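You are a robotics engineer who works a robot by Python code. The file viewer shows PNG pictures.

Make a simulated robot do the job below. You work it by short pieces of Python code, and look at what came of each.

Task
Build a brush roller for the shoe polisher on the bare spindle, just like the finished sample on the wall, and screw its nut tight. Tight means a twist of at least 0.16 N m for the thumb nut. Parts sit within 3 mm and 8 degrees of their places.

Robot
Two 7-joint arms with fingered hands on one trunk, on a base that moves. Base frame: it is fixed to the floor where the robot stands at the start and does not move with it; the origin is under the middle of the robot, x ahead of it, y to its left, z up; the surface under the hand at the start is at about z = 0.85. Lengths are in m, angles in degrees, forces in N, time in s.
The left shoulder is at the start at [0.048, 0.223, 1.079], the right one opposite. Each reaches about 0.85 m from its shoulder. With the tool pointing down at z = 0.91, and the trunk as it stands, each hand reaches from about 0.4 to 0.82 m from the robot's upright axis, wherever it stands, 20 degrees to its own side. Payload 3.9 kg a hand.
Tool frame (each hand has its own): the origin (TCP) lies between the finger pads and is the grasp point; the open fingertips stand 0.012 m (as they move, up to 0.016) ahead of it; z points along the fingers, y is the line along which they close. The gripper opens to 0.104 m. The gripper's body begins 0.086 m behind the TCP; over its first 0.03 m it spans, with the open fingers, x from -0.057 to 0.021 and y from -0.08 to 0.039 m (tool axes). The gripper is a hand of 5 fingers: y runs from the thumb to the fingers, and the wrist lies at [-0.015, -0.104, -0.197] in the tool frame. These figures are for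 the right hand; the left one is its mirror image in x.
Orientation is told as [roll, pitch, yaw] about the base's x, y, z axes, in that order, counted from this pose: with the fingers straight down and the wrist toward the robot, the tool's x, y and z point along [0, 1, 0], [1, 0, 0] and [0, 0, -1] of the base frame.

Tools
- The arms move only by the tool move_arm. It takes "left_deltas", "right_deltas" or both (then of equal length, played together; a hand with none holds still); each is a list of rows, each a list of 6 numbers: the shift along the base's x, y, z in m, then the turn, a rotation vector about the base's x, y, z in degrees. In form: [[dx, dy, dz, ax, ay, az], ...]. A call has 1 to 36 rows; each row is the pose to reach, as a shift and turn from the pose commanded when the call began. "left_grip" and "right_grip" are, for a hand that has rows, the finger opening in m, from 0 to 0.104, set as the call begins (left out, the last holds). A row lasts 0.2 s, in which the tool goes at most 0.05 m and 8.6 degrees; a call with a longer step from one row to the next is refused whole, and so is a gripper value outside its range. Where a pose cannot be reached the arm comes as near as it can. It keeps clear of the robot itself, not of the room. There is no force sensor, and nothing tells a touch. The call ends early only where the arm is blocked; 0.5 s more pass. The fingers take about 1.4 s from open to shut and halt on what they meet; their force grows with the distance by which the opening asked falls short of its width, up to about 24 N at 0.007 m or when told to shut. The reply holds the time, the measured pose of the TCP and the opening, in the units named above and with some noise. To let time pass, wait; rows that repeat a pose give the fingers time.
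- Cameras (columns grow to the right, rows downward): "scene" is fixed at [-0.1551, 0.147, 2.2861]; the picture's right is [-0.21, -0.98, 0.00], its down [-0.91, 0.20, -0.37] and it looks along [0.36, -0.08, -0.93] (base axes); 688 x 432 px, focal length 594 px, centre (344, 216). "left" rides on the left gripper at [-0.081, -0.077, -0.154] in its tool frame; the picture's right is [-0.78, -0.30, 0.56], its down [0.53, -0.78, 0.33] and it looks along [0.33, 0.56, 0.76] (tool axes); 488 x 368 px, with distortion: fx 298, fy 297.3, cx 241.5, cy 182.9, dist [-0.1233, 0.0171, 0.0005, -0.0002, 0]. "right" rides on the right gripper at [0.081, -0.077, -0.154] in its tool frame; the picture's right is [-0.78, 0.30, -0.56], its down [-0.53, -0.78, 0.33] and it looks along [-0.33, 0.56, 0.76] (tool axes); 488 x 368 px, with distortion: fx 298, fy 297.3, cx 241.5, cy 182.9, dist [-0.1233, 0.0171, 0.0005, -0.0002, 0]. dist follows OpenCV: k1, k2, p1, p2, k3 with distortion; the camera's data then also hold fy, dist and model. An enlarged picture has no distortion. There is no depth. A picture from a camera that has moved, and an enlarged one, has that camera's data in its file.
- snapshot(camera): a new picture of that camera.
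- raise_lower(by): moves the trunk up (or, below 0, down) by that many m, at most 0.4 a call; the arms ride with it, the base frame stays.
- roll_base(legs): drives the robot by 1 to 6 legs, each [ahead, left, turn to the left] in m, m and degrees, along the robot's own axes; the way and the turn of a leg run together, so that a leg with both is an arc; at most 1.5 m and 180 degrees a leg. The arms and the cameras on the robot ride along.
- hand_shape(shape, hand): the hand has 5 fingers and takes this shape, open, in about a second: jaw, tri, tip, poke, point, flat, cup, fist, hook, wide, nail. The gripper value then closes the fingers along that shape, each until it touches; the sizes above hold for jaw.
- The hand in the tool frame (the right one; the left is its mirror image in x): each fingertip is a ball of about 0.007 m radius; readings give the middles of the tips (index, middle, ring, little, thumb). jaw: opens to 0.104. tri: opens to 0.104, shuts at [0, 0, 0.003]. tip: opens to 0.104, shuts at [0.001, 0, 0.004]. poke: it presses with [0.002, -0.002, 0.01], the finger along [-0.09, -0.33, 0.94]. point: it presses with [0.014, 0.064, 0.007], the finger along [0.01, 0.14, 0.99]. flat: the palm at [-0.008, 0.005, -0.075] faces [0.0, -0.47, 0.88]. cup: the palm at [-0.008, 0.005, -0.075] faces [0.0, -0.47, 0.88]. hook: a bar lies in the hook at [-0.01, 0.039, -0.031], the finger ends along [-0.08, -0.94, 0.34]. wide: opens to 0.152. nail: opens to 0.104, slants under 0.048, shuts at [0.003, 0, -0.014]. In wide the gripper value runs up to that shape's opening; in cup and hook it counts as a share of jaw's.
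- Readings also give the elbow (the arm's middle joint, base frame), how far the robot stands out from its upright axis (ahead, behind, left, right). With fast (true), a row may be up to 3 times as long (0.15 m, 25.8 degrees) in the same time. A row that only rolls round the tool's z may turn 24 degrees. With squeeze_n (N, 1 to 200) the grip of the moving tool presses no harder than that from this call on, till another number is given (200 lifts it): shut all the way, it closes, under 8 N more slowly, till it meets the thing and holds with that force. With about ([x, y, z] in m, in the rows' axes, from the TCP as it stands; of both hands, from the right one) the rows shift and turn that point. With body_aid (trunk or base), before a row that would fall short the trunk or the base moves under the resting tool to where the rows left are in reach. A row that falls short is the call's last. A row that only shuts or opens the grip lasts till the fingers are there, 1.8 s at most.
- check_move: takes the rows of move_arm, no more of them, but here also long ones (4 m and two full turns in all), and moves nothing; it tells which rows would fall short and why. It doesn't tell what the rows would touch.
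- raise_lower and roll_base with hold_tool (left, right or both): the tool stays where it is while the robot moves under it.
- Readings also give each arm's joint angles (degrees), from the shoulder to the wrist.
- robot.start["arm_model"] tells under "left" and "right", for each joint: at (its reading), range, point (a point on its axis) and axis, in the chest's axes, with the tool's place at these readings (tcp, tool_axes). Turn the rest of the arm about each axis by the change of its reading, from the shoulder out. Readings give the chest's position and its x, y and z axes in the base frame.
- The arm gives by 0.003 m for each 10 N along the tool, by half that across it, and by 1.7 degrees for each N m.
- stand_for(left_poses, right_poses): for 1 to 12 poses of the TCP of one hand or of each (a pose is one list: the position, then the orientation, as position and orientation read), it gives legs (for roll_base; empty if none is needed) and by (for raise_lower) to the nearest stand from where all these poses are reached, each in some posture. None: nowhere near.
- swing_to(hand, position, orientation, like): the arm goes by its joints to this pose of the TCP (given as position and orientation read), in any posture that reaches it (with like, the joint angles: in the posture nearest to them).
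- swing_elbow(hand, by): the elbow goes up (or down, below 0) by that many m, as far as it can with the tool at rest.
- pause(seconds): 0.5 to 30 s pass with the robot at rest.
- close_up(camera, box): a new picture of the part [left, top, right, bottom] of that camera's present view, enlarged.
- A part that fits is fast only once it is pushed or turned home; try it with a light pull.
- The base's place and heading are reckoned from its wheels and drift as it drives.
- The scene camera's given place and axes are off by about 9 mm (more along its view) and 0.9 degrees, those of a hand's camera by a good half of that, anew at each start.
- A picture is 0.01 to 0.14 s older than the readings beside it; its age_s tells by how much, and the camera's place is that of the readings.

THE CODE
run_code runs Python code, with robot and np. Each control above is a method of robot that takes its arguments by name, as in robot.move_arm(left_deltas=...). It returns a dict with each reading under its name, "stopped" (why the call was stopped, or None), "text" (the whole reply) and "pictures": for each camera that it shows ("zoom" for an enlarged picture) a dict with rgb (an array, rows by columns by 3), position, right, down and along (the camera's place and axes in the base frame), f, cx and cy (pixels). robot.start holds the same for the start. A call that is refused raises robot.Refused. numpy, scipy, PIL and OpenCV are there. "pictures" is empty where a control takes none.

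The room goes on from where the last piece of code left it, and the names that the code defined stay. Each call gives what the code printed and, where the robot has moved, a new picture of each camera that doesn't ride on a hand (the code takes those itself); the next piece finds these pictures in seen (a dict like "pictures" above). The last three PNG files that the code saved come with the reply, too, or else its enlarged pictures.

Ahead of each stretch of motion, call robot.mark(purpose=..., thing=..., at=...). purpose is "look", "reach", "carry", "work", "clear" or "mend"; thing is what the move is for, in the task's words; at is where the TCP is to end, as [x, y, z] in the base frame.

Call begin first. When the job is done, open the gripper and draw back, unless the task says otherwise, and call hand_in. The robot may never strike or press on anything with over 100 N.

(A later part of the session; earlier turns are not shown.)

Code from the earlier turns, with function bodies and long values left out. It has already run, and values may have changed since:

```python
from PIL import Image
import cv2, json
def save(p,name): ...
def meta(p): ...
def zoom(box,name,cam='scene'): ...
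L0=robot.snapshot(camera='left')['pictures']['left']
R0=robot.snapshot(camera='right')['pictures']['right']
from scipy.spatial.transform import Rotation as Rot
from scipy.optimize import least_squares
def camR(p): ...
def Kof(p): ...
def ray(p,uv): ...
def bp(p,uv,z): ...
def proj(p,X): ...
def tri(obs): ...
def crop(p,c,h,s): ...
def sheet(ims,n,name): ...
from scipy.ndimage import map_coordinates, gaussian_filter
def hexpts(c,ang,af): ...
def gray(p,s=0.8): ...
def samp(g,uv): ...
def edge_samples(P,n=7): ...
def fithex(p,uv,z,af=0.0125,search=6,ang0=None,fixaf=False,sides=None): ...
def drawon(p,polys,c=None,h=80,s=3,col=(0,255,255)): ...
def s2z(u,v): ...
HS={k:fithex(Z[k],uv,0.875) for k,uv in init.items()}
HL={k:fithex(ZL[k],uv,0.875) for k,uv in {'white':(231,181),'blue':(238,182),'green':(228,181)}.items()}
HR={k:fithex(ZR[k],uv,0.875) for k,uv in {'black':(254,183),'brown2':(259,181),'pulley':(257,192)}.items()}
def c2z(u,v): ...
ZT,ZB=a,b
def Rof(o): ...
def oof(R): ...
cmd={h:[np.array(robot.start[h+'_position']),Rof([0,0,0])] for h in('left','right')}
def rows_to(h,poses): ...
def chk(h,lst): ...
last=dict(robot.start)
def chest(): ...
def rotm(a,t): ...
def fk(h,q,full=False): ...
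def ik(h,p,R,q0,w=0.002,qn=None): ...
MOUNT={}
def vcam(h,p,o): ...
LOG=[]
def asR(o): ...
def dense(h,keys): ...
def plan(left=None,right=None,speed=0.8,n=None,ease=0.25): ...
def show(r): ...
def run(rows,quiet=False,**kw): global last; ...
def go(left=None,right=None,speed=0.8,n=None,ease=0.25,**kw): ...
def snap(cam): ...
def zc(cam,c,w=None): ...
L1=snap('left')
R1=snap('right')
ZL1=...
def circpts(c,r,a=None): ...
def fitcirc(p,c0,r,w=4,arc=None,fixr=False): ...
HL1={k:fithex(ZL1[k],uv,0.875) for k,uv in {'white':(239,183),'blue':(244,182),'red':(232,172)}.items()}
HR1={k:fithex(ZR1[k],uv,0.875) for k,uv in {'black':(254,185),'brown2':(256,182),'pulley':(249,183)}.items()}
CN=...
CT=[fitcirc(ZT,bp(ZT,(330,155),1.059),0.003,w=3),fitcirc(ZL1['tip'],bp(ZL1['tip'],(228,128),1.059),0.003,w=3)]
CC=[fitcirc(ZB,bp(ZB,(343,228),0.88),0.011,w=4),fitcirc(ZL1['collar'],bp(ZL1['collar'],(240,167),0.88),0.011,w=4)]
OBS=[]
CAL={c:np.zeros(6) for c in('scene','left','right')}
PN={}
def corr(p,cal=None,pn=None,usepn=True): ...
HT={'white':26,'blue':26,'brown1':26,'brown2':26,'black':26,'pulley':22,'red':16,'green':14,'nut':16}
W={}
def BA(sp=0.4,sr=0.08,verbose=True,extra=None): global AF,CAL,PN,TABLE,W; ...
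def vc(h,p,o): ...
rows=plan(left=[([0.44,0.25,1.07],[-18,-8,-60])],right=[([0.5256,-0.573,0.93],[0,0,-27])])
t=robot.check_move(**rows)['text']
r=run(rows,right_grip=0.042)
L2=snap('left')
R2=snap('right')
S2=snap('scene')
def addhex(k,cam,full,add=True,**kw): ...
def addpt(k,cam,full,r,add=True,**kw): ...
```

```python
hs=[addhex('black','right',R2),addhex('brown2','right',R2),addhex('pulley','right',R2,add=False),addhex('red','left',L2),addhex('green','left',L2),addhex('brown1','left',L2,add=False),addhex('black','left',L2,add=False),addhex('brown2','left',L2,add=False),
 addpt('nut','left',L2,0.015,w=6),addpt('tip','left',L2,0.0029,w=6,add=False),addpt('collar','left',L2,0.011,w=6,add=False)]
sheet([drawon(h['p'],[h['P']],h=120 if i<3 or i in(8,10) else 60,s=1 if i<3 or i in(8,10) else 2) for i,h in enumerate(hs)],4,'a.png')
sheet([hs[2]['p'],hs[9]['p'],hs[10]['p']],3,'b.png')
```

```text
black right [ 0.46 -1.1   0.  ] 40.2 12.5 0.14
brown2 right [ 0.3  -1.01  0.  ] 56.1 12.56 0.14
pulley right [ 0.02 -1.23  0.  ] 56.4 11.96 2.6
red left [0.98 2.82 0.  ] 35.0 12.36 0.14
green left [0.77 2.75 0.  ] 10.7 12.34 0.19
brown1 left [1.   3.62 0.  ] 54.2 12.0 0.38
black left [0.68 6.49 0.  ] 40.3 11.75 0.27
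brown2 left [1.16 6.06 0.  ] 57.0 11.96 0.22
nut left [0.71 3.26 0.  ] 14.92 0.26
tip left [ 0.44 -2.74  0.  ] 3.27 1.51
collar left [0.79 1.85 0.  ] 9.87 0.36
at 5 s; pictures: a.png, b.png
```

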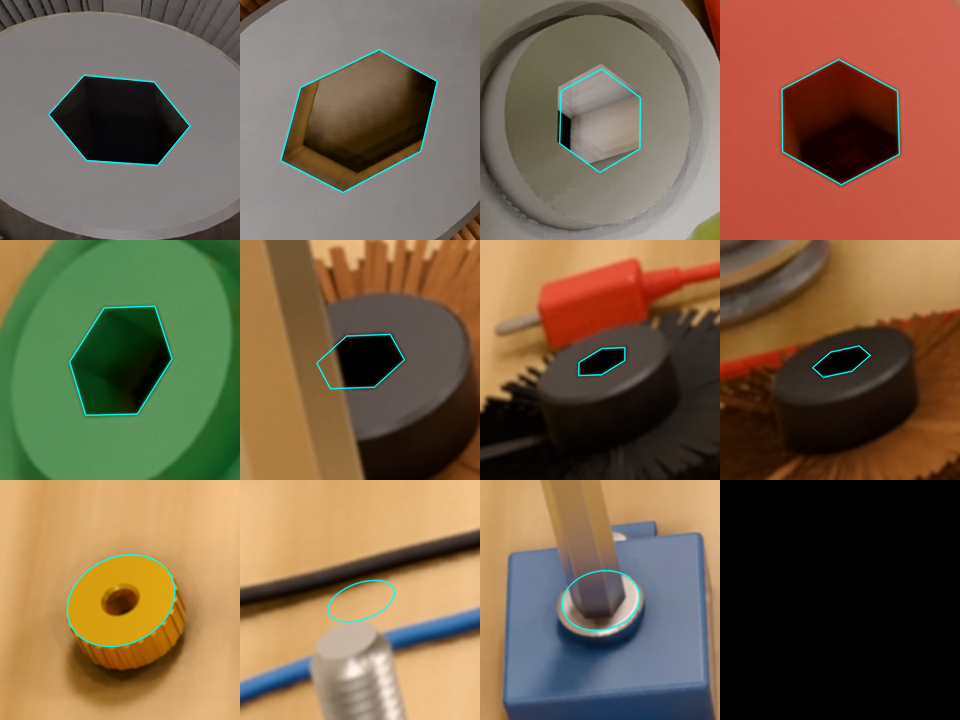

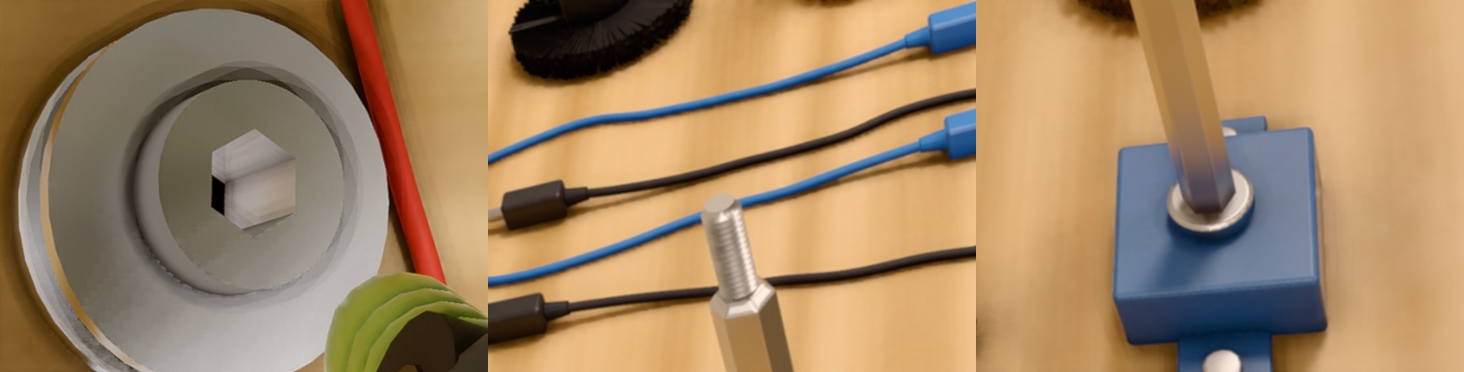

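```python
def refhex(p,c,ang,af=0.01245,w=4,sides=None,fixaf=False):
    im=np.asarray(p['rgb']).astype(float); gs=[gaussian_filter(im[...,i],0.8) for i in range(3)]
    z=c[2]; x=np.array([c[0],c[1],ang,af])
    for ww in (w,max(2,w/2),2):
        pts,nr,idx=edge_samples(proj(p,hexpts([x[0],x[1],z],x[2],x[3])),13)
        s=np.arange(-ww,ww+.01,0.2); q=pts[:,None]+nr[:,None]*s[None,:,None]
        d=np.sqrt(sum((samp(g,q+nr[:,None]*0.7)-samp(g,q-nr[:,None]*0.7))**2 for g in gs))
        e=pts+nr*s[d.argmax(1)][:,None]; ok=np.ones(len(idx),bool) if sides is None else np.isin(idx,sides)
        def res(y):
            P=proj(p,hexpts([y[0],y[1],z],y[2],af if fixaf else y[3])); a=P[idx]; b=P[(idx+1)%6]; dd=(b-a)/np.linalg.norm(b-a,axis=1,keepdims=True)
            return ((e-a)[:,0]*dd[:,1]-(e-a)[:,1]*dd[:,0])[ok]
        o=least_squares(res,x,loss='cauchy',f_scale=0.4,x_scale=[1e-3,1e-3,5,1e-3]); x=o.x
        if fixaf: x[3]=af
    c=np.array([x[0],x[1],z])
    return dict(c=c,ang=x[2]%60,af=x[3],P=proj(p,hexpts(c,x[2],x[3])),uv=proj(p,c),rms=np.median(abs(o.fun)),p=p)
p=hs[2]['p']; h1=refhex(p,bp(p,(253,179),0.872),56.5); print(h1['c'],h1['ang'],h1['af'],h1['rms'])
p=hs[9]['p']; h2=fitcirc(p,bp(p,(232,203),1.0547),0.0029,w=3); print(h2['c'],h2['r'],h2['rms'])
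p=hs[10]['p']; h3=fitcirc(p,bp(p,(234,199),0.8782),0.0108,w=3); print(h3['c'],h3['r'],h3['rms'])
sheet([drawon(h['p'],[h['P']],h=60,s=3) for h in (h1,h2,h3)],3,'a.png')
OBS+= [('pulley','hex',h1),('tip','pt',h2),('collar','pt',h3),('black','pt',hs[6]),('brown2','pt',hs[7])]
BA()
for h in('left','right'):
    for i,(P,r) in enumerate(zip((L0,L1,L2) if h=='left' else (R0,R1,R2),[robot.start]+LOG)):
        Rt=Rof(r[h+'_orientation']); print(h,Rt.T@(P['position']-np.array(r[h+'_position'])),(camR(P)@Rt)[[0,2]].ravel(),P['age_s'])
```

```text
[ 0.526  -0.5742  0.872 ] 56.89915961955438 0.012550747894681732 0.19394919765015764
[0.4399 0.0553 1.0547] 0.002927321084325928 0.19039266241610903
[0.4399 0.0548 0.8782] 0.010728073913634577 0.35823675087082674
cost 21.4 n 356 table 850.0 2.0 AF 12.47
scene [ 2.02 -1.51  8.85 -0.31 -0.3  -0.54] [3.16 2.53 2.9  0.09 0.11 0.11]
left [-2.3   5.45 -9.93 -0.21 -0.24 -0.52] [1.44 1.34 1.39 0.09 0.1  0.11]
right [-0.42 -0.68 -0.24 -0.17  0.06  0.06] [1.51 1.69 1.73 0.12 0.12 0.15]
black [ 609.3 -437.5  875.8   40.1] [1.5 1.3 2. ]
blue [626.4 154.2 875.8   5. ] [0.9 0.7 2. ]
brown1 [463.3 -84.3 875.8  54. ] [1.  0.9 2. ]
brown2 [ 482.4 -456.4  875.8   55.9] [1.5 1.3 2. ]
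collar [439.8  51.9 878.2   0. ] [0.9 0.9 2. ]
green [595.5 284.7 865.5  10.7] [1.  0.7 2. ]
nut [519.4  79.7 865.8   0. ] [0.9 0.7 2. ]
pulley [ 524.9 -573.7  872.2   56.7] [1.6 1.4 2.1]
red [412.5 195.2 865.7  35. ] [0.9 0.8 2. ]
tip [ 439.8   51.9 1054.9   -0. ] [0.9 0.9 2. ]
white [603.3 -25.7 875.8   5.6] [0.9 0.8 2. ]
('left', 0) [ 0.22  0.05 -0.05 -0.   -0.05 -0.  ]
('left', 1) [-0.72  0.43 -0.03  0.07  0.05 -0.02]
('left', 2) [ 0.32 -0.42  0.04 -0.08 -0.02 -0.  ]
('right', 0) [-0.01  0.11 -0.02  0.03  0.02  0.04]
('right', 1) [ 0.12 -0.1   0.15 -0.03 -0.03 -0.02]
('right', 2) [-0.11 -0.01 -0.14 -0.01  0.01 -0.02]
[]
left [-0.0807 -0.0781 -0.1536] [-0.7745 -0.2952  0.5594  0.3355  0.5581  0.7589] 0.037
left [-0.0809 -0.0774 -0.1523] [-0.7759 -0.2966  0.5568  0.3329  0.5573  0.7607] 0.045
left [-0.0793 -0.0784 -0.1538] [-0.7762 -0.2967  0.5562  0.3339  0.5549  0.762 ] 0.02
right [ 0.0826 -0.078  -0.1532] [-0.7766  0.2929 -0.5578 -0.3357  0.5569  0.7598] 0.028
right [ 0.0815 -0.0798 -0.1537] [-0.7762  0.2978 -0.5557 -0.3329  0.5548  0.7625] 0.036
right [ 0.0807 -0.0777 -0.1541] [-0.7752  0.2963 -0.5581 -0.3353  0.5557  0.7607] 0.045
at 5 s; pictures: a.png
```

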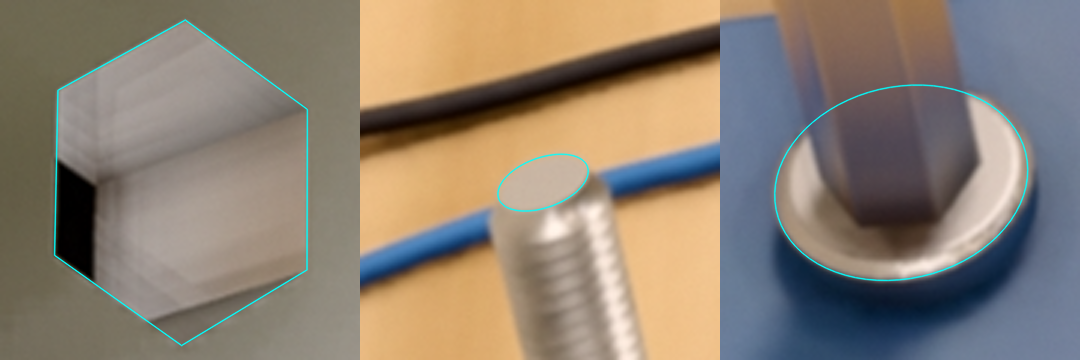

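```python
for h,sg in (('left',-1),('right',1)):
    C=np.array([[-0.7757,0.296*sg,-0.5572*sg],[-0.535*sg,-0.7765,0.333],[-0.334*sg,0.5562,0.761]]); U,_,Vt=np.linalg.svd(C)
    MOUNT[h]=(np.array([0.081*sg,-0.078,-0.1536]),U@Vt)
def toolpose(p):
    raw=p.get('raw',p); t,C=MOUNT[raw['cam']]; x=PN.get((raw['cam'],raw['step']),np.zeros(6))
    Cr=camR(raw); C2=Rot.from_rotvec(np.radians(x[3:])).as_matrix()@Cr; pos=raw['position']+Cr.T@x[:3]*1e-3
    Rt=C2.T@C; U,_,Vt=np.linalg.svd(Rt); Rt=U@Vt
    return pos-Rt@t,Rt
def ball(p,c,r=0.007):
    v=c-p['position']; v/=np.linalg.norm(v); a=np.cross(v,[0,0,1]); a/=np.linalg.norm(a); b=np.cross(v,a); t=np.radians(np.arange(0,360,10))[:,None]
    return proj(p,c+r*(np.cos(t)*a+np.sin(t)*b))
def over(p,polys,s=2):
    im=cv2.resize(np.asarray(p['rgb']).astype(np.uint8),None,fx=s,fy=s,interpolation=cv2.INTER_CUBIC)
    for P in polys: cv2.polylines(im,[np.round((np.array(P)*s-0.5)*16).astype(np.int32)],True,(0,255,255),1,cv2.LINE_AA,4)
    return im
tp,tR=toolpose(R2); print(tp,oof(tR),cmd['right'][0])
tips=tp+np.array(last['right_fingertips'])@tR.T
p=corr(zc('right',(235,235),w=80)); c=W['pulley'][:3]*1e-3
a=over(p,[ball(p,t) for t in tips]+[proj(p,circpts(c-[0,0,dz],r)) for dz,r in((0,.013),(.010,.013),(.010,.025),(.022,.025))])
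Image.fromarray(a).save('a.png')
p=corr(zc('scene',(548,120))); 
a=over(p,[ball(p,t) for t in tips]+[proj(p,circpts(c-[0,0,dz],r)) for dz,r in((0,.013),(.010,.013),(.010,.025),(.022,.025))])
Image.fromarray(a).save('b.png')
```

```text
[ 0.523  -0.5724  0.93  ] [  0.1341   0.0342 -26.9128] [ 0.5256 -0.573   0.93  ]
at 5 s; pictures: a.png, b.png
```

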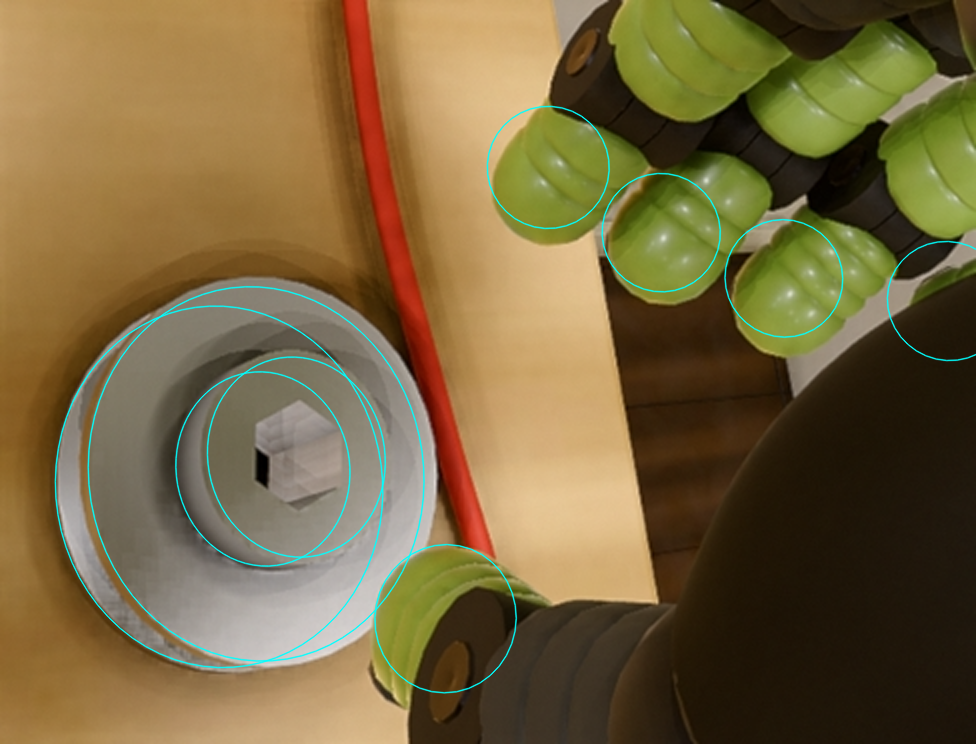

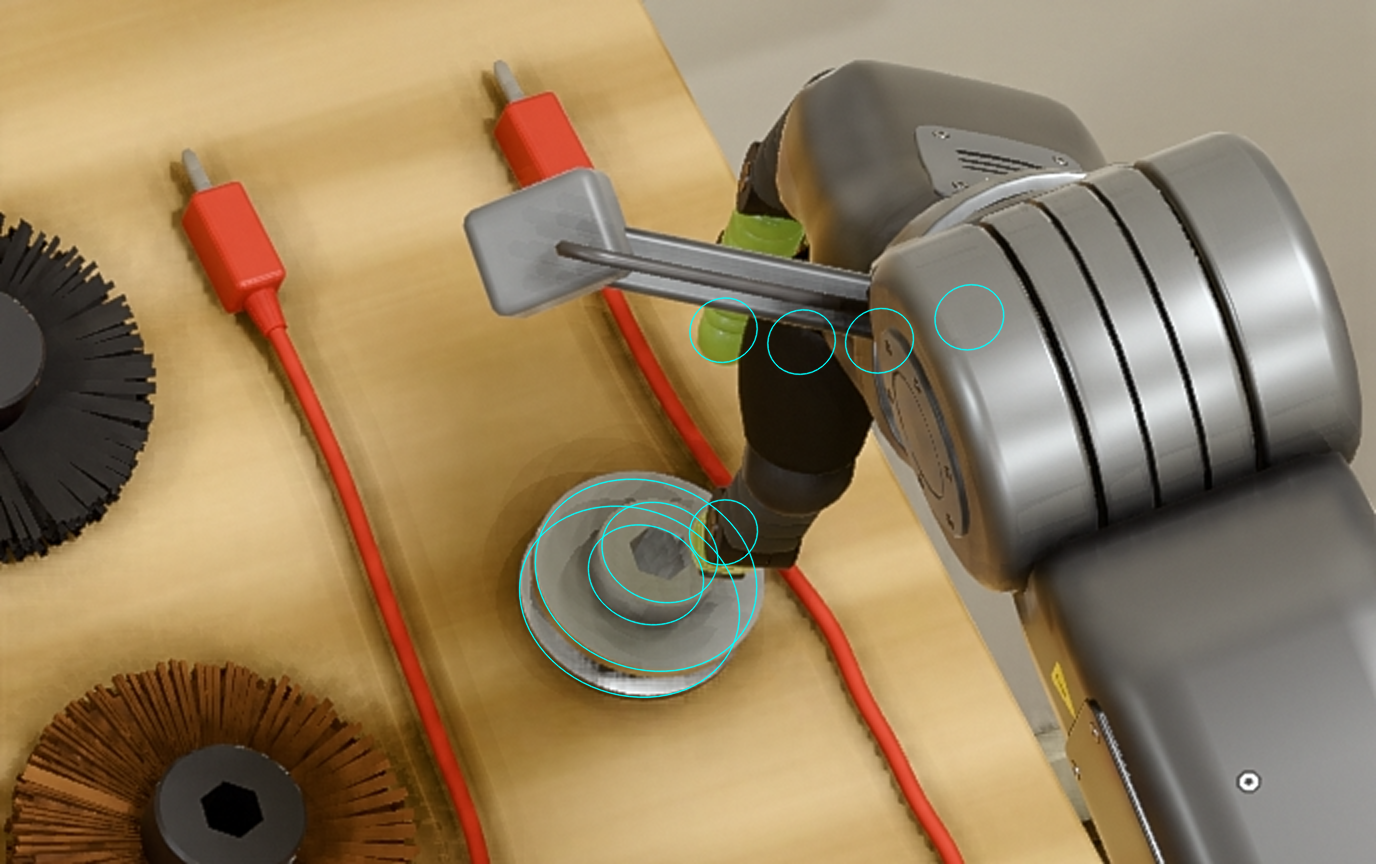

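```python
def fitring(views,c,r,dz,arcs,w=3):
    # common radius and height of a circle on the axis through c
    x=np.array([r,dz]); 
    for ww in (w,2,1.5):
        E=[]
        for (p,cc),A in zip(views,arcs):
            A=np.array(A,float); im=np.asarray(p['rgb']).astype(float); gs=[gaussian_filter(im[...,i],0.8) for i in range(3)]
            P=proj(p,circpts(cc-[0,0,x[1]],x[0],A)); T=proj(p,circpts(cc-[0,0,x[1]],x[0],A+0.5))-P; T/=np.linalg.norm(T,axis=1,keepdims=True); nr=np.c_[T[:,1],-T[:,0]]
            s=np.arange(-ww,ww+.01,0.2); q=P[:,None]+nr[:,None]*s[None,:,None]
            d=np.sqrt(sum((samp(g,q+nr[:,None]*0.7)-samp(g,q-nr[:,None]*0.7))**2 for g in gs)); E.append((p,cc,A,P+nr*s[d.argmax(1)][:,None],nr))
        x=least_squares(lambda y:np.concatenate([((proj(p,circpts(cc-[0,0,y[1]],y[0],A))-e)*nr).sum(1) for p,cc,A,e,nr in E]),x,loss='cauchy',f_scale=0.4,x_scale=1e-3).x
    return x
vs=[]
for h in (HS['pulley'],HR1['pulley'],h1):
    p=corr(h['p'].get('raw',h['p'])); vs.append((p,bp(p,h['uv'],W['pulley'][2]*1e-3)))
full=np.arange(0,360,4)
top=fitring(vs,None,0.0135,0,[full]*3); fl=fitring(vs,None,0.026,0.009,[full]*3); print(top,fl)
bot=fitring(vs,None,0.026,0.021,[np.arange(100,220,4),np.arange(70,150,4),np.arange(60,160,4)],w=3); print(bot)
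sheet([drawon(p,[proj(p,circpts(c-[0,0,x[1]],x[0])) for x in(top,fl,bot)],h=h,s=s) for (p,c),h,s in zip(vs,(80,120,240),(3,2,1))],3,'a.png')
# spindle hexagon: overlay
def hexedges(p,ang,af=0.012,z0=0.8785,z1=1.033):
    c=W['tip'][:2]*1e-3; a=hexpts([*c,z0],ang,af); b=hexpts([*c,z1],ang,af)
    return [proj(p,a),proj(p,b)]
ims=[]
for p in (ZT,ZL1['tip'],h2['p'],ZB,ZL1['collar'],h3['p']):
    p=corr(p.get('raw',p)); E=hexedges(p,5); E=E[1] if len(ims)<3 else E[0]
    ims.append(drawon(p,[E],h=66,s=4))
sheet(ims,3,'b.png')
```

```text
[0.0139 0.    ] [0.0259 0.0079]
[0.0256 0.02  ]
at 5 s; pictures: a.png, b.png
```

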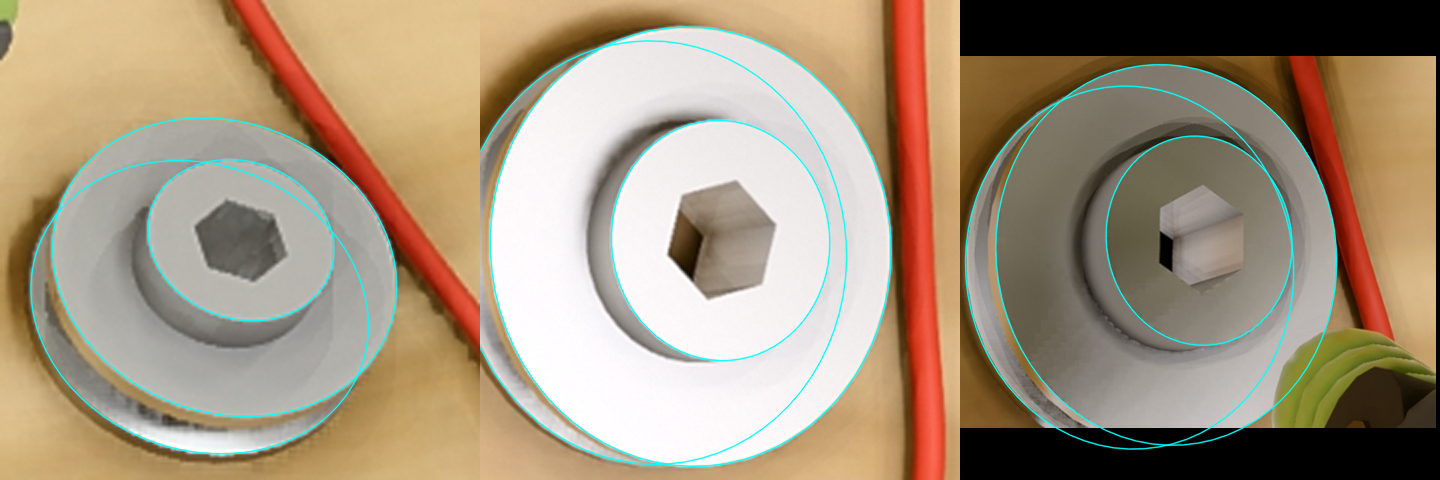

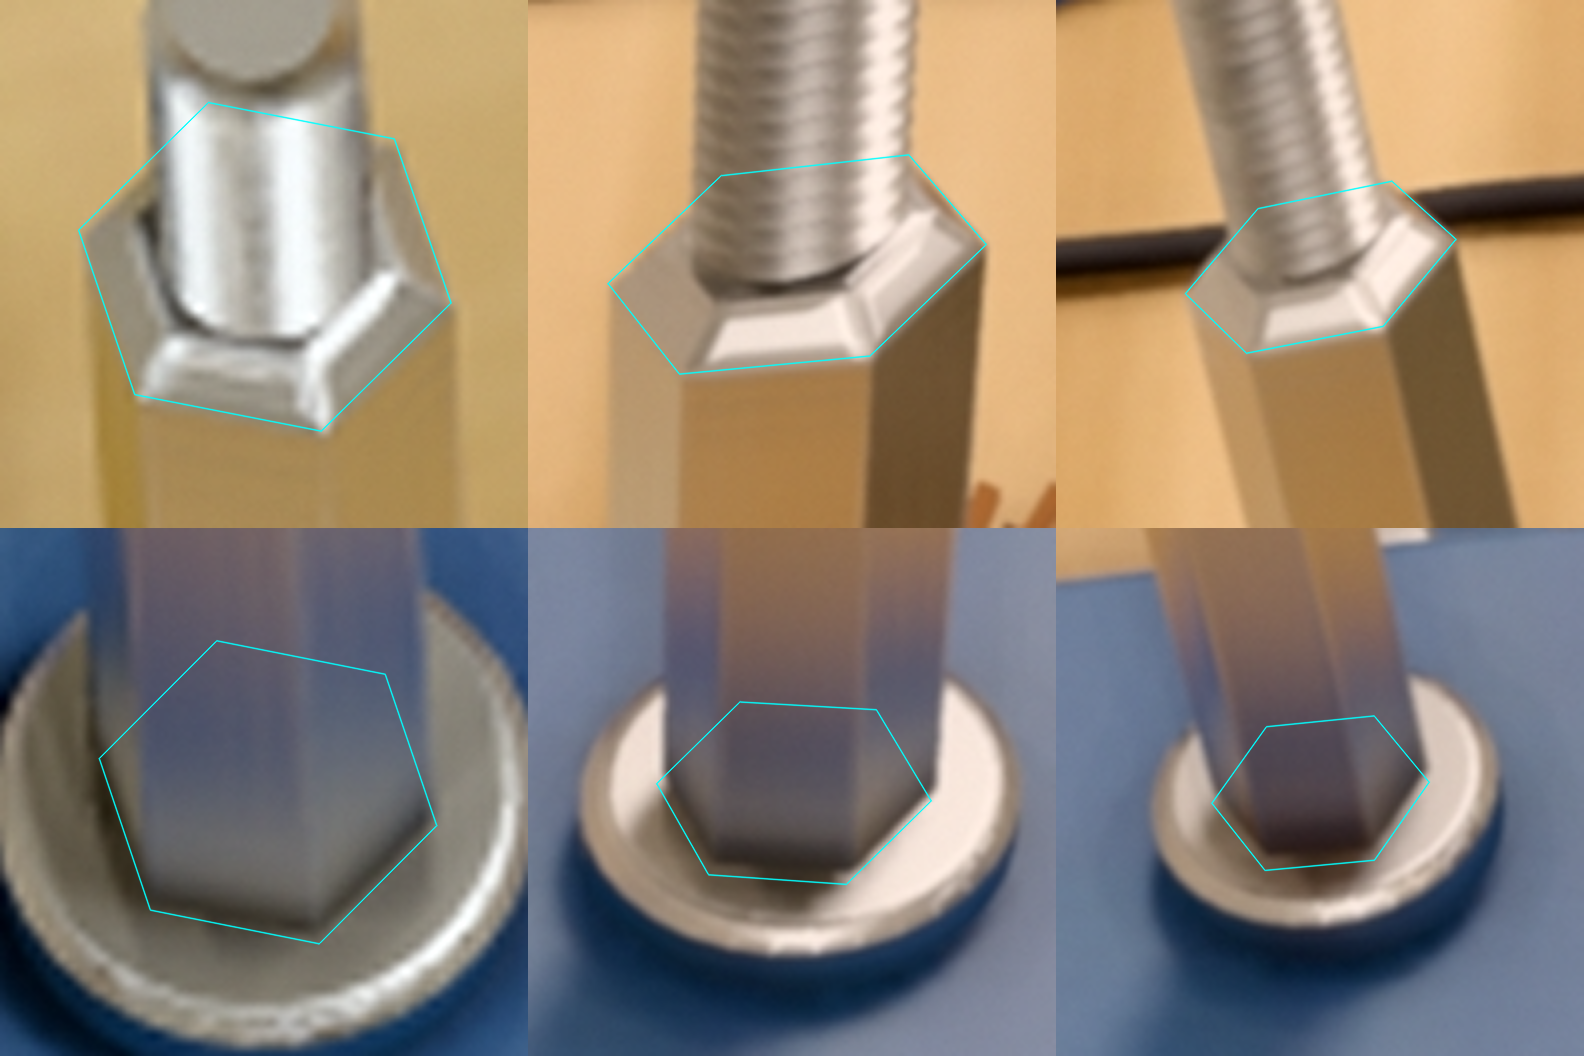

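```python
def rel(h,pic,p,o):
    # commanded pose that brings the measured tool to (p,o)
    tp,tR=toolpose(pic); R=asR(o)
    return (cmd[h][0]+np.array(p)-tp, R@tR.T@cmd[h][1])
c=W['pulley'][:3]*1e-3; Rg=Rof([0,0,-27])
tgt=c-Rg@np.array([-0.003,0.001,0]); tgt[2]=0.8742; print(tgt)
P,Rr=rel('right',R2,tgt,Rg)
r=go(right=[(P,cmd['right'][1])],speed=0.25,right_grip=0.037)
R3=snap('right'); print(toolpose(R3)[0],oof(toolpose(R3)[1]),r['right_fingertips'])
p=corr(zc('right',(240,235),w=60)); tp,tR=toolpose(R3); tips=tp+np.array(last['right_fingertips'])@tR.T
Image.fromarray(over(p,[ball(p,t) for t in tips]+[proj(p,circpts(c-[0,0,dz],r)) for dz,r in((0,.014),(.008,.026))])).save('a.png')
```

```text
[ 0.5254 -0.5706  0.8742]
left [0.4397, 0.2512, 1.0713] [-17.9, -8.2, -60.1] open 0.1039 err mm [-0.3  1.2  1.3] q [74.7, 51.5, -22.0, 94.2, 110.8, -102.2, -8.2]
right [0.5281, -0.5687, 0.8761] [0.2, 0.0, -26.9] open 0.0367 err mm [0.1 2.5 1.9] q [86.5, 80.2, -77.5, 85.6, -113.5, 60.5, -142.4]
t 6.4 stopped None base [-0.0022, 0.0003, -0.1] chest [0.0097, -0.0018, 1.0819]
[ 0.527  -0.5678  0.8757] [  0.2636   0.0731 -26.9227] [[0.0056, 0.0262, 0.0038], [-0.0106, 0.0266, 0.0041], [-0.0268, 0.0259, 0.0004], [-0.0427, 0.0282, -0.0119], [0.0002, -0.0272, 0.0027]]
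at 6 s; pictures: scene, a.png
```

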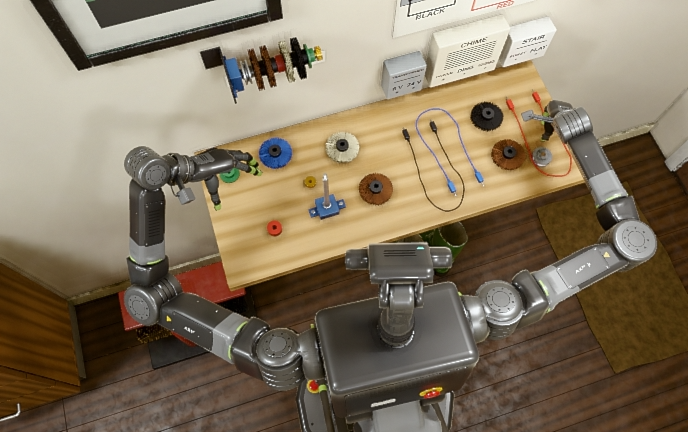

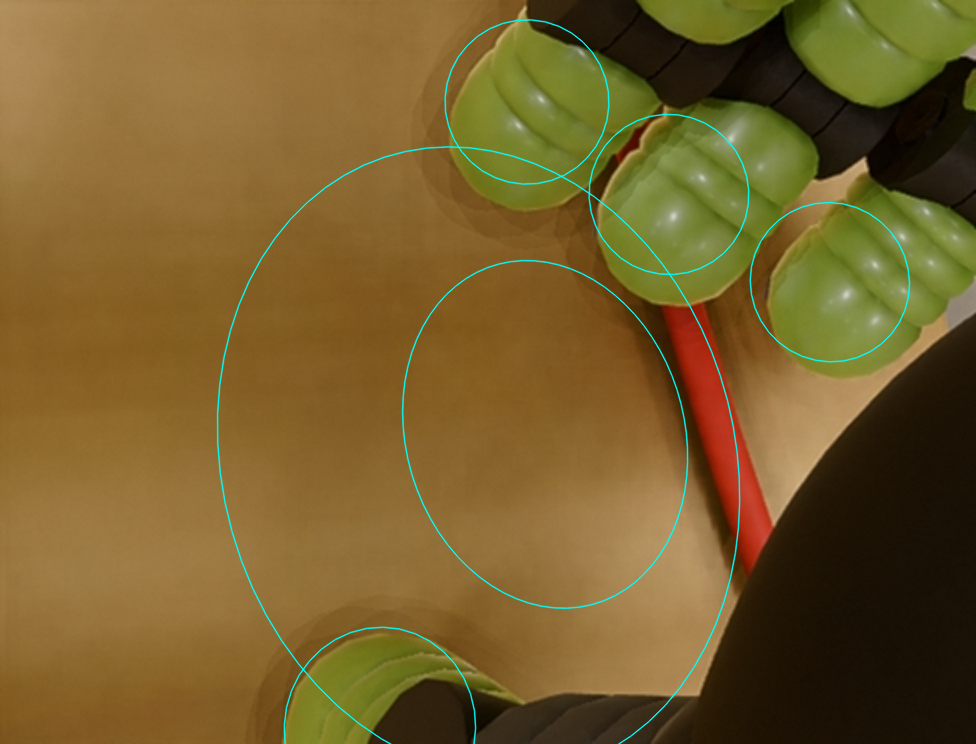

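```python
S3=snap('scene'); a=zc('scene',(545,145)); b=zc('scene',(541,156),w=25)
sheet([a,b],1,'a.png'); save(R3,'b.png')
print(bp(corr(S3),(541,155),0.872))
pa=a
```

```text
[ 0.4557 -0.5354  0.872 ]
at 6 s; pictures: a.png, b.png
```

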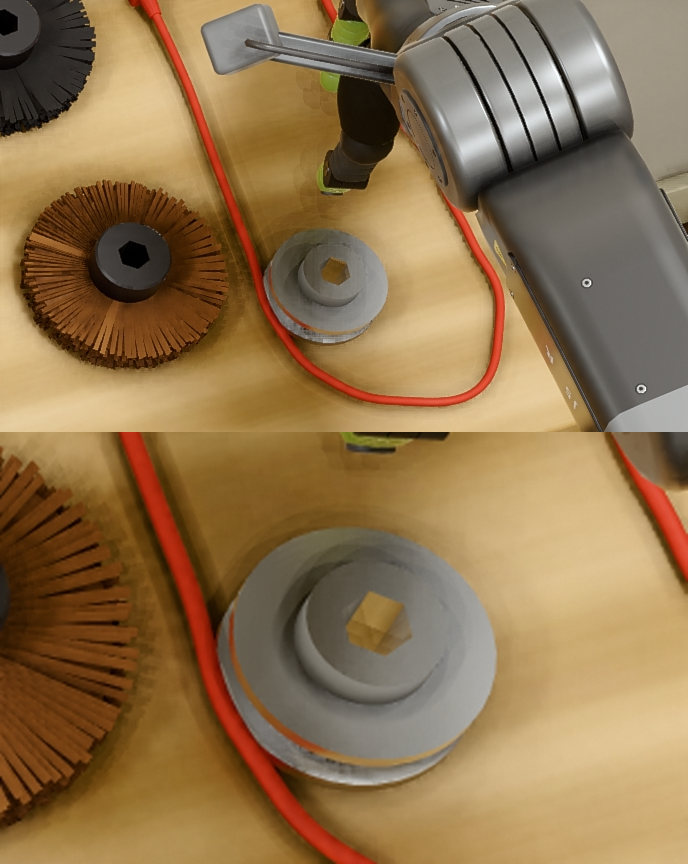

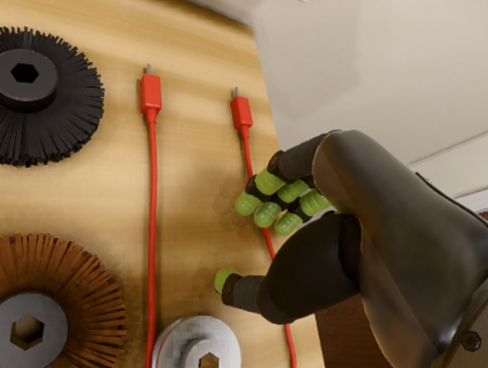

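```python
p=corr(b); c0=bp(p,(380,622-432),0.8722)
fl_=fitcirc(p,c0-[0,0,0.008],0.026,w=8); print(fl_['c'],fl_['r'],fl_['rms'])
best=None
for a0 in range(0,60,6):
    h=refhex(p,np.r_[fl_['c'][:2],0.8722],a0,w=4,fixaf=True); print(a0,h['c'],round(h['ang'],1),round(h['rms'],2))
    if best is None or h['rms']<best['rms']: best=h
pr=corr(zc('right',(200,345),w=50))
ims=[over(p,[fl_['P'],best['P']],1),over(pr,[proj(pr,circpts(fl_['c'],0.026)),proj(pr,circpts(best['c'],0.014)),proj(pr,hexpts(best['c'],best['ang'],0.0125))],1)]
sheet(ims,2,'a.png')
d=np.abs(np.asarray(S3['rgb']).astype(int)-np.asarray(S2['rgb']).astype(int)).max(2)
sheet([crop(S2,(530,140),70,4),crop(S3,(530,140),70,4)],2,'b.png')
print(last['text'])
```

```text
[ 0.4563 -0.5424  0.8642] 0.02592487132994913 0.2080035850903526
0 [ 0.4563 -0.5425  0.8722] 51.5 0.36
6 [ 0.4563 -0.5425  0.8722] 52.0 0.32
12 [ 0.4563 -0.5425  0.8722] 51.8 0.34
18 [ 0.4559 -0.543   0.8722] 10.7 1.11
24 [ 0.4561 -0.5427  0.8722] 46.4 0.67
30 [ 0.4563 -0.5425  0.8722] 52.2 0.28
36 [ 0.4563 -0.5425  0.8722] 51.7 0.23
42 [ 0.4563 -0.5425  0.8722] 52.0 0.3
48 [ 0.4563 -0.5425  0.8722] 51.6 0.3
54 [ 0.4563 -0.5425  0.8722] 51.5 0.3
clock: 6.4
left_position: [0.4397, 0.2512, 1.0713]
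left_orientation: [-17.9, -8.2, -60.1]
left_opening: 0.1039
left_shape: jaw
left_fingertips: [[-0.0059, 0.0576, 0.0027], [0.0116, 0.0591, 0.0041], [0.0282, 0.0601, -0.0003], [0.0435, 0.0569, -0.0189], [-0.0005, -0.0589, 0.0021]]
left_joint angles: [74.7, 51.5, -22.0, 94.2, 110.8, -102.2, -8.2]
left_elbow: [0.2487, 0.4753, 1.0144]
right_position: [0.5281, -0.5687, 0.8761]
right_orientation: [0.2, 0.0, -26.9]
right_opening: 0.0367
right_shape: jaw
right_fingertips: [[0.0056, 0.0262, 0.0038], [-0.0106, 0.0266, 0.0041], [-0.0268, 0.0259, 0.0004], [-0.0427, 0.0282, -0.0119], [0.0002, -0.0272, 0.0027]]
right_joint angles: [86.5, 80.2, -77.5, 85.6, -113.5, 60.5, -142.4]
right_elbow: [0.1206, -0.5432, 1.0684]
right joints allow a turn about the tool's z of: [120.0, -20.0]
trunk travel left (down, up): [-0.2, 0.191]
robot x, y, heading: [-0.0022, 0.0003, -0.1]
stands out: [0.581, 0.415, 0.55, 0.639]
chest position: [0.0097, -0.0018, 1.0819]
chest axes: [[0.9911, 0.0001, -0.1332], [0.0, 1.0, 0.0008], [0.1332, -0.0008, 0.9911]]
at 6 s; pictures: a.png, b.png
```

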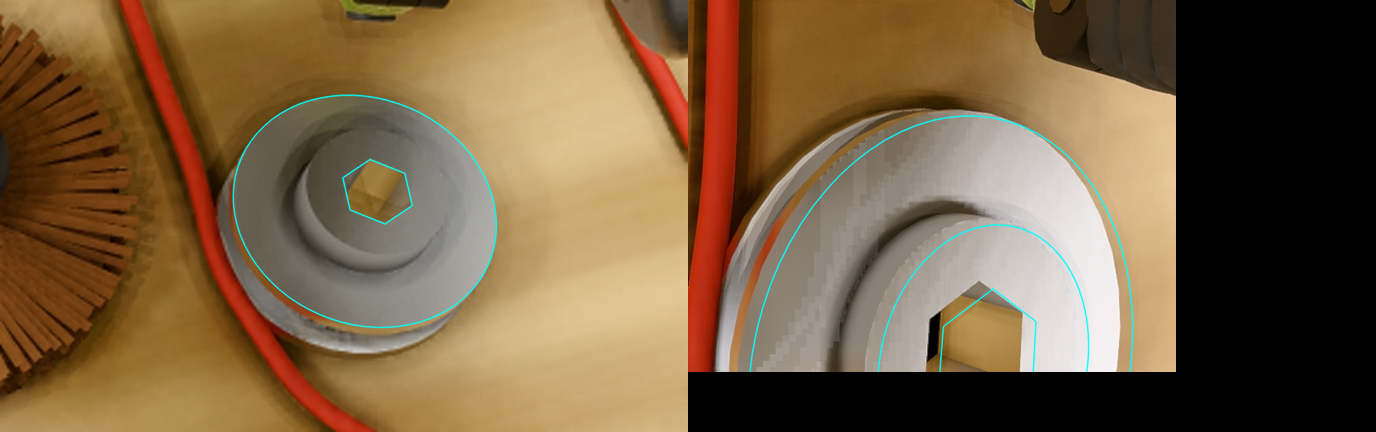

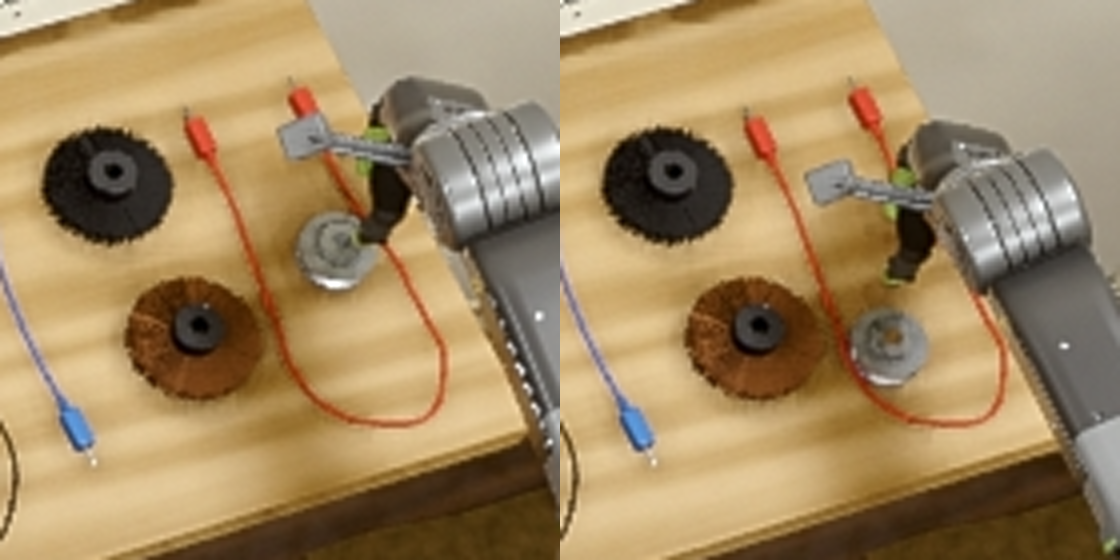

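```python
W['pulley2']=np.r_[best['c']*1e3,best['ang']]; HT['pulley2']=22
OBS.append(('pulley2','hex',best))
ha=addhex('black','right',R3); hb=addhex('brown2','right',R3)
hc=refhex(pr,bp(pr,(287,345),0.8722),52,w=5,fixaf=True,sides=None)
P=proj(pr,hexpts(hc['c'],hc['ang'],0.01245)); vis=[i for i in range(6) if (P[i,1]+P[(i+1)%6,1])/2<360]
hc=refhex(pr,hc['c'],hc['ang'],w=3,fixaf=True,sides=vis); print(hc['c'],hc['ang'],hc['rms'],vis)
sheet([drawon(h['p'],[h['P']],h=120,s=2) for h in(ha,hb,hc)],3,'a.png')
OBS.append(('pulley2','hex',hc))
BA(sp=0.5,sr=0.1)
print(toolpose(R3)[0],oof(toolpose(R3)[1]))
```

```text
black right [0.46 1.17 0.  ] 40.1 12.51 0.15
brown2 right [0.72 1.19 0.  ] 56.1 12.49 1.27
[ 0.4575 -0.5408  0.8722] 52.514046364196254 0.19274237561135799 [0, 3, 4, 5]
cost 24.0 n 410 table 849.6 2.1 AF 12.49
scene [ 3.46 -1.57  9.43 -0.32 -0.26 -0.49] [3.22 2.55 2.92 0.09 0.11 0.11]
left [-2.1   5.37 -9.6  -0.19 -0.21 -0.47] [1.53 1.42 1.48 0.1  0.1  0.12]
right [ 0.03 -0.82  0.48 -0.24  0.11  0.11] [1.52 1.7  1.82 0.11 0.12 0.14]
black [ 610.  -437.5  875.4   40.2] [1.6 1.3 2.1]
blue [626.6 154.2 875.4   5. ] [1.  0.8 2.1]
brown1 [463.7 -84.5 875.4  54.1] [1.1 0.9 2.1]
brown2 [ 483.1 -456.6  875.4   56.1] [1.6 1.3 2.1]
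collar [440.1  51.7 877.8   0. ] [1.  0.9 2.1]
green [595.6 284.6 865.1  10.7] [1.1 0.8 2.1]
nut [519.6  79.5 865.4  -0. ] [1.  0.8 2.1]
pulley [ 525.9 -573.8  871.7   56.8] [1.7 1.4 2.2]
pulley2 [ 457.5 -542.6  871.3   52.5] [1.7 1.4 2.1]
red [412.6 194.9 865.3  35. ] [1.  0.8 2.1]
tip [ 440.1   51.6 1054.6    0. ] [1.  0.9 2.1]
white [603.6 -25.8 875.4   5.7] [1.  0.9 2.1]
('left', 0) [ 0.24  0.04 -0.06 -0.02 -0.05 -0.  ]
('left', 1) [-0.76  0.49 -0.05  0.07  0.04 -0.02]
('left', 2) [ 0.36 -0.43  0.05 -0.07 -0.01 -0.01]
('right', 0) [-0.02  0.16 -0.01  0.04  0.04  0.05]
('right', 1) [ 0.06 -0.16  0.14 -0.05 -0.01 -0.03]
('right', 2) [-0.57 -0.28 -0.14 -0.02  0.05 -0.04]
('right', 3) [ 0.5   0.26  0.02  0.01 -0.06  0.02]
[]
[ 0.5267 -0.5685  0.876 ] [  0.2028   0.0537 -26.93  ]
at 6 s; pictures: a.png
```

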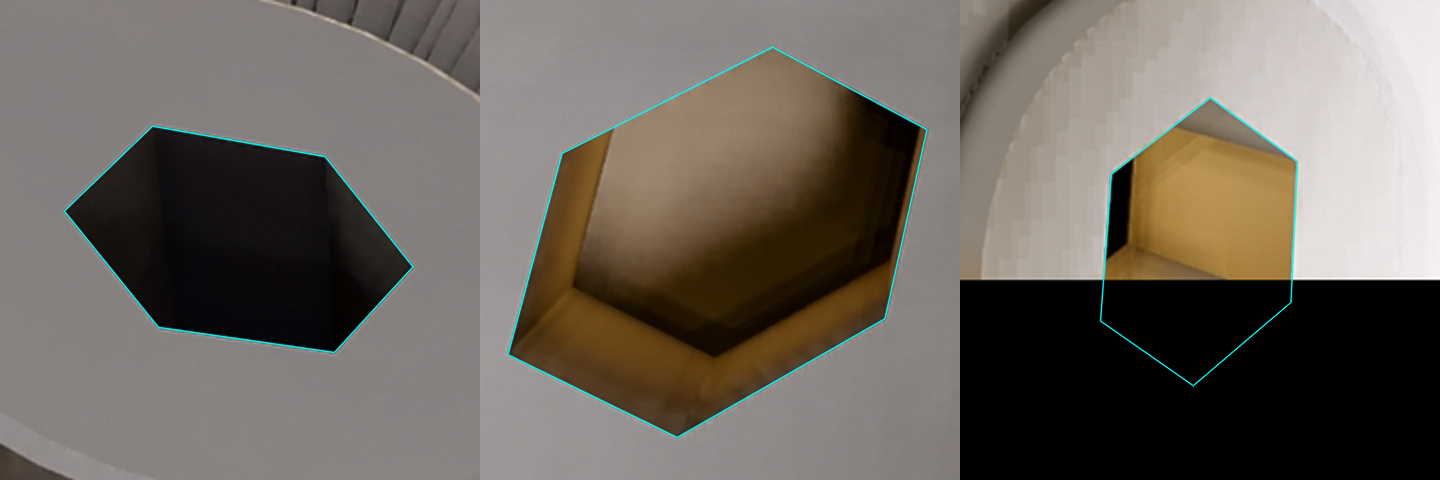

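```python
c=W['pulley2'][:3]*1e-3; Rg=Rof([0,0,-27])
tgt=c-Rg@np.array([-0.003,0.001,0]); tgt[2]=0.889
robot.mark(purpose='mend',thing='pulley, which slid away: reach for it at its new place',at=[float(tgt[0]),float(tgt[1]),0.874])
OFF={'right':np.array([-0.0012,0.0015,0.0008]),'left':np.array([-0.001,0.001,0.0015])}
p0=cmd['right'][0]; P=tgt-OFF['right']
r=go(right=[(p0+[-0.004,0.002,0.018],Rg),((p0+P)/2*[1,1,0]+[0,0,0.903],Rg),(P+[0.003,-0.001,0.008],Rg),(P,Rg)],speed=0.4,right_grip=0.033)
R4=snap('right'); tp,tR=toolpose(R4); print(tp,oof(tR),r['right_fingertips'])
p=corr(zc('right',(235,240),w=60)); tips=tp+np.array(last['right_fingertips'])@tR.T
fl_=fitcirc(p,c-[0,0,0.008],0.026,w=12,fixr=True); h=refhex(p,np.r_[fl_['c'][:2],c[2]],52.5,w=4,fixaf=True); print(fl_['c'],fl_['rms'],h['c'],h['ang'],h['rms'],'in tool',tR.T@(h['c']-tp))
Image.fromarray(over(p,[ball(p,t) for t in tips]+[fl_['P'],h['P']])).save('a.png')
```

```text
left [0.4396, 0.2513, 1.0713] [-17.9, -8.2, -60.1] open 0.1039 err mm [-0.4  1.3  1.3] q [74.7, 51.4, -22.0, 94.1, 110.8, -102.2, -8.2]
right [0.4586, -0.5402, 0.8911] [0.2, 0.0, -26.9] open 0.0332 err mm [-0.5  0.8  2.9] q [85.5, 91.7, -76.3, 104.0, -114.4, 63.4, -135.0]
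t 8.9 stopped None base [-0.0022, 0.0003, -0.1] chest [0.0092, -0.0016, 1.0819]
[ 0.4587 -0.5384  0.8905] [  0.2215   0.0107 -27.0236] [[0.0056, 0.0239, 0.0044], [-0.0106, 0.0232, 0.0035], [-0.0265, 0.0247, -0.0002], [-0.0426, 0.0256, -0.0118], [-0.0002, -0.0252, 0.0028]]
[ 0.4572 -0.5421  0.8633] 0.5327180408516455 [ 0.4573 -0.542   0.8713] 53.45395636913372 0.38755689036712593 in tool [-0.0039  0.0004  0.0191]
at 9 s; pictures: scene, a.png
```

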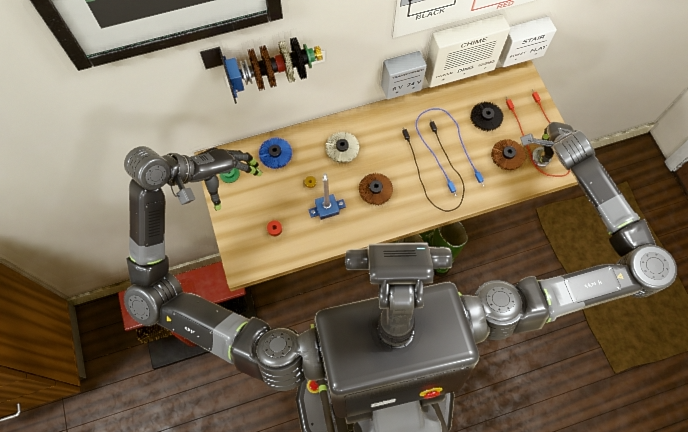

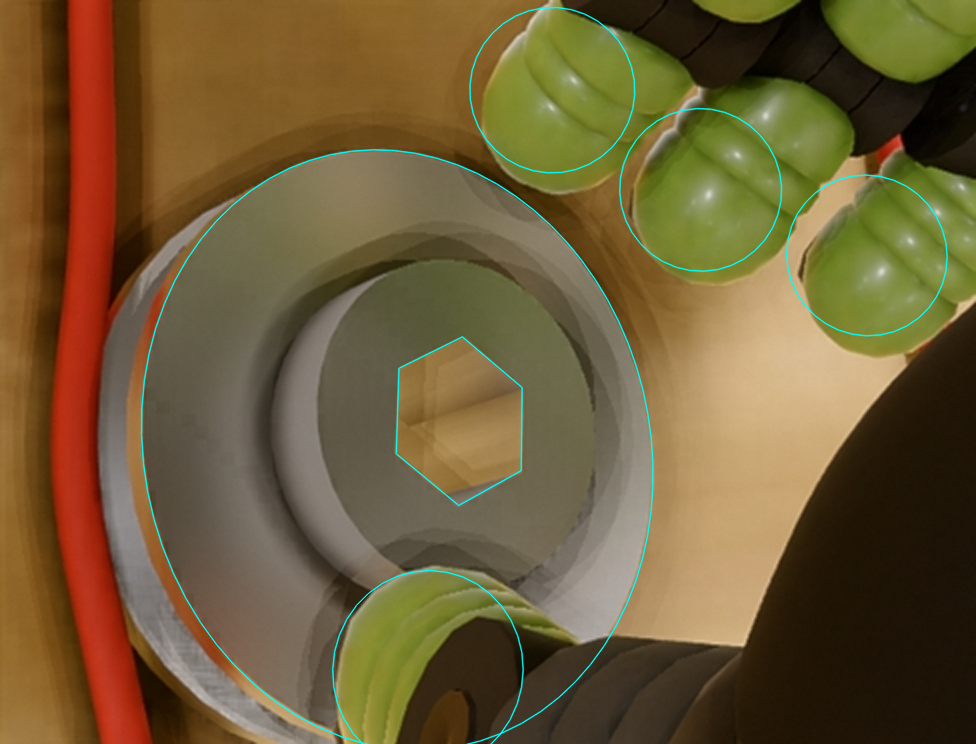

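```python
robot.mark(purpose='reach',thing='pulley',at=[0.4585,-0.539,0.874])
r=go(right=[(cmd['right'][0]+[0,-0.0004,-0.0168],Rg)],n=3)
R5=snap('right'); tp,tR=toolpose(R5); print(tp,oof(tR),r['right_fingertips'])
p=corr(zc('right',(238,240),w=60)); 
fl_=fitcirc(p,c-[0,0,0.008],0.026,w=12,fixr=True); h=refhex(p,np.r_[fl_['c'][:2],c[2]],52.5,w=4,fixaf=True); print(fl_['c'],fl_['rms'],h['c'],h['ang'],h['rms'],'in tool',tR.T@(h['c']-tp))
a=over(p,[fl_['P'],h['P']],1)
if np.linalg.norm(h['c']-c)<0.003:
    r=run({'right_deltas':[[0]*6]},right_grip=0.0,squeeze_n=18)
    R6=snap('right'); print(toolpose(R6)[0],r['right_fingertips']); p6=corr(zc('right',(238,240),w=60))
    sheet([a,p6],2,'a.png')
else: sheet([a],1,'a.png')
```

```text
left [0.4392, 0.2515, 1.0714] [-17.9, -8.2, -60.1] open 0.1039 err mm [-0.8  1.5  1.4] q [74.7, 51.4, -22.0, 94.1, 110.8, -102.2, -8.2]
right [0.4582, -0.5398, 0.8744] [0.3, -0.3, -27.0] open 0.0337 err mm [-0.9  1.6  3. ] q [83.8, 91.7, -77.4, 104.1, -115.9, 60.8, -133.4]
t 10.0 stopped None base [-0.0022, 0.0003, -0.1] chest [0.0103, -0.0008, 1.0827]
[ 0.4592 -0.5392  0.8754] [  0.2516  -0.1958 -26.9973] [[0.0056, 0.0239, 0.0044], [-0.0106, 0.0232, 0.0035], [-0.0265, 0.0247, -0.0002], [-0.0426, 0.0256, -0.0118], [-0.0002, -0.0252, 0.0028]]
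[ 0.4571 -0.5428  0.8633] 1.1207633507678487 [ 0.4572 -0.5427  0.8713] 52.573090342056865 0.36424326577583255 in tool [-0.004  -0.0002  0.0041]
left [0.4391, 0.2518, 1.0713] [-17.9, -8.2, -60.1] open 0.1039 err mm [-0.9  1.8  1.3] q [74.7, 51.4, -22.0, 94.1, 110.8, -102.2, -8.2]
right [0.4594, -0.5399, 0.8759] [0.4, -0.2, -27.0] open 0.0213 err mm [0.3 1.5 4.5] q [83.8, 91.8, -77.4, 104.2, -115.8, 60.8, -133.4]
t 11.2 stopped None base [-0.0022, 0.0003, -0.1] chest [0.0102, -0.0006, 1.0827]
[ 0.4581 -0.5383  0.8751] [[0.0056, 0.0158, 0.0038], [-0.0114, 0.0175, 0.0041], [-0.0272, 0.0112, -0.0014], [-0.0421, 0.0127, -0.0119], [-0.0004, -0.0187, 0.0021]]
at 11 s; pictures: scene, a.png
```

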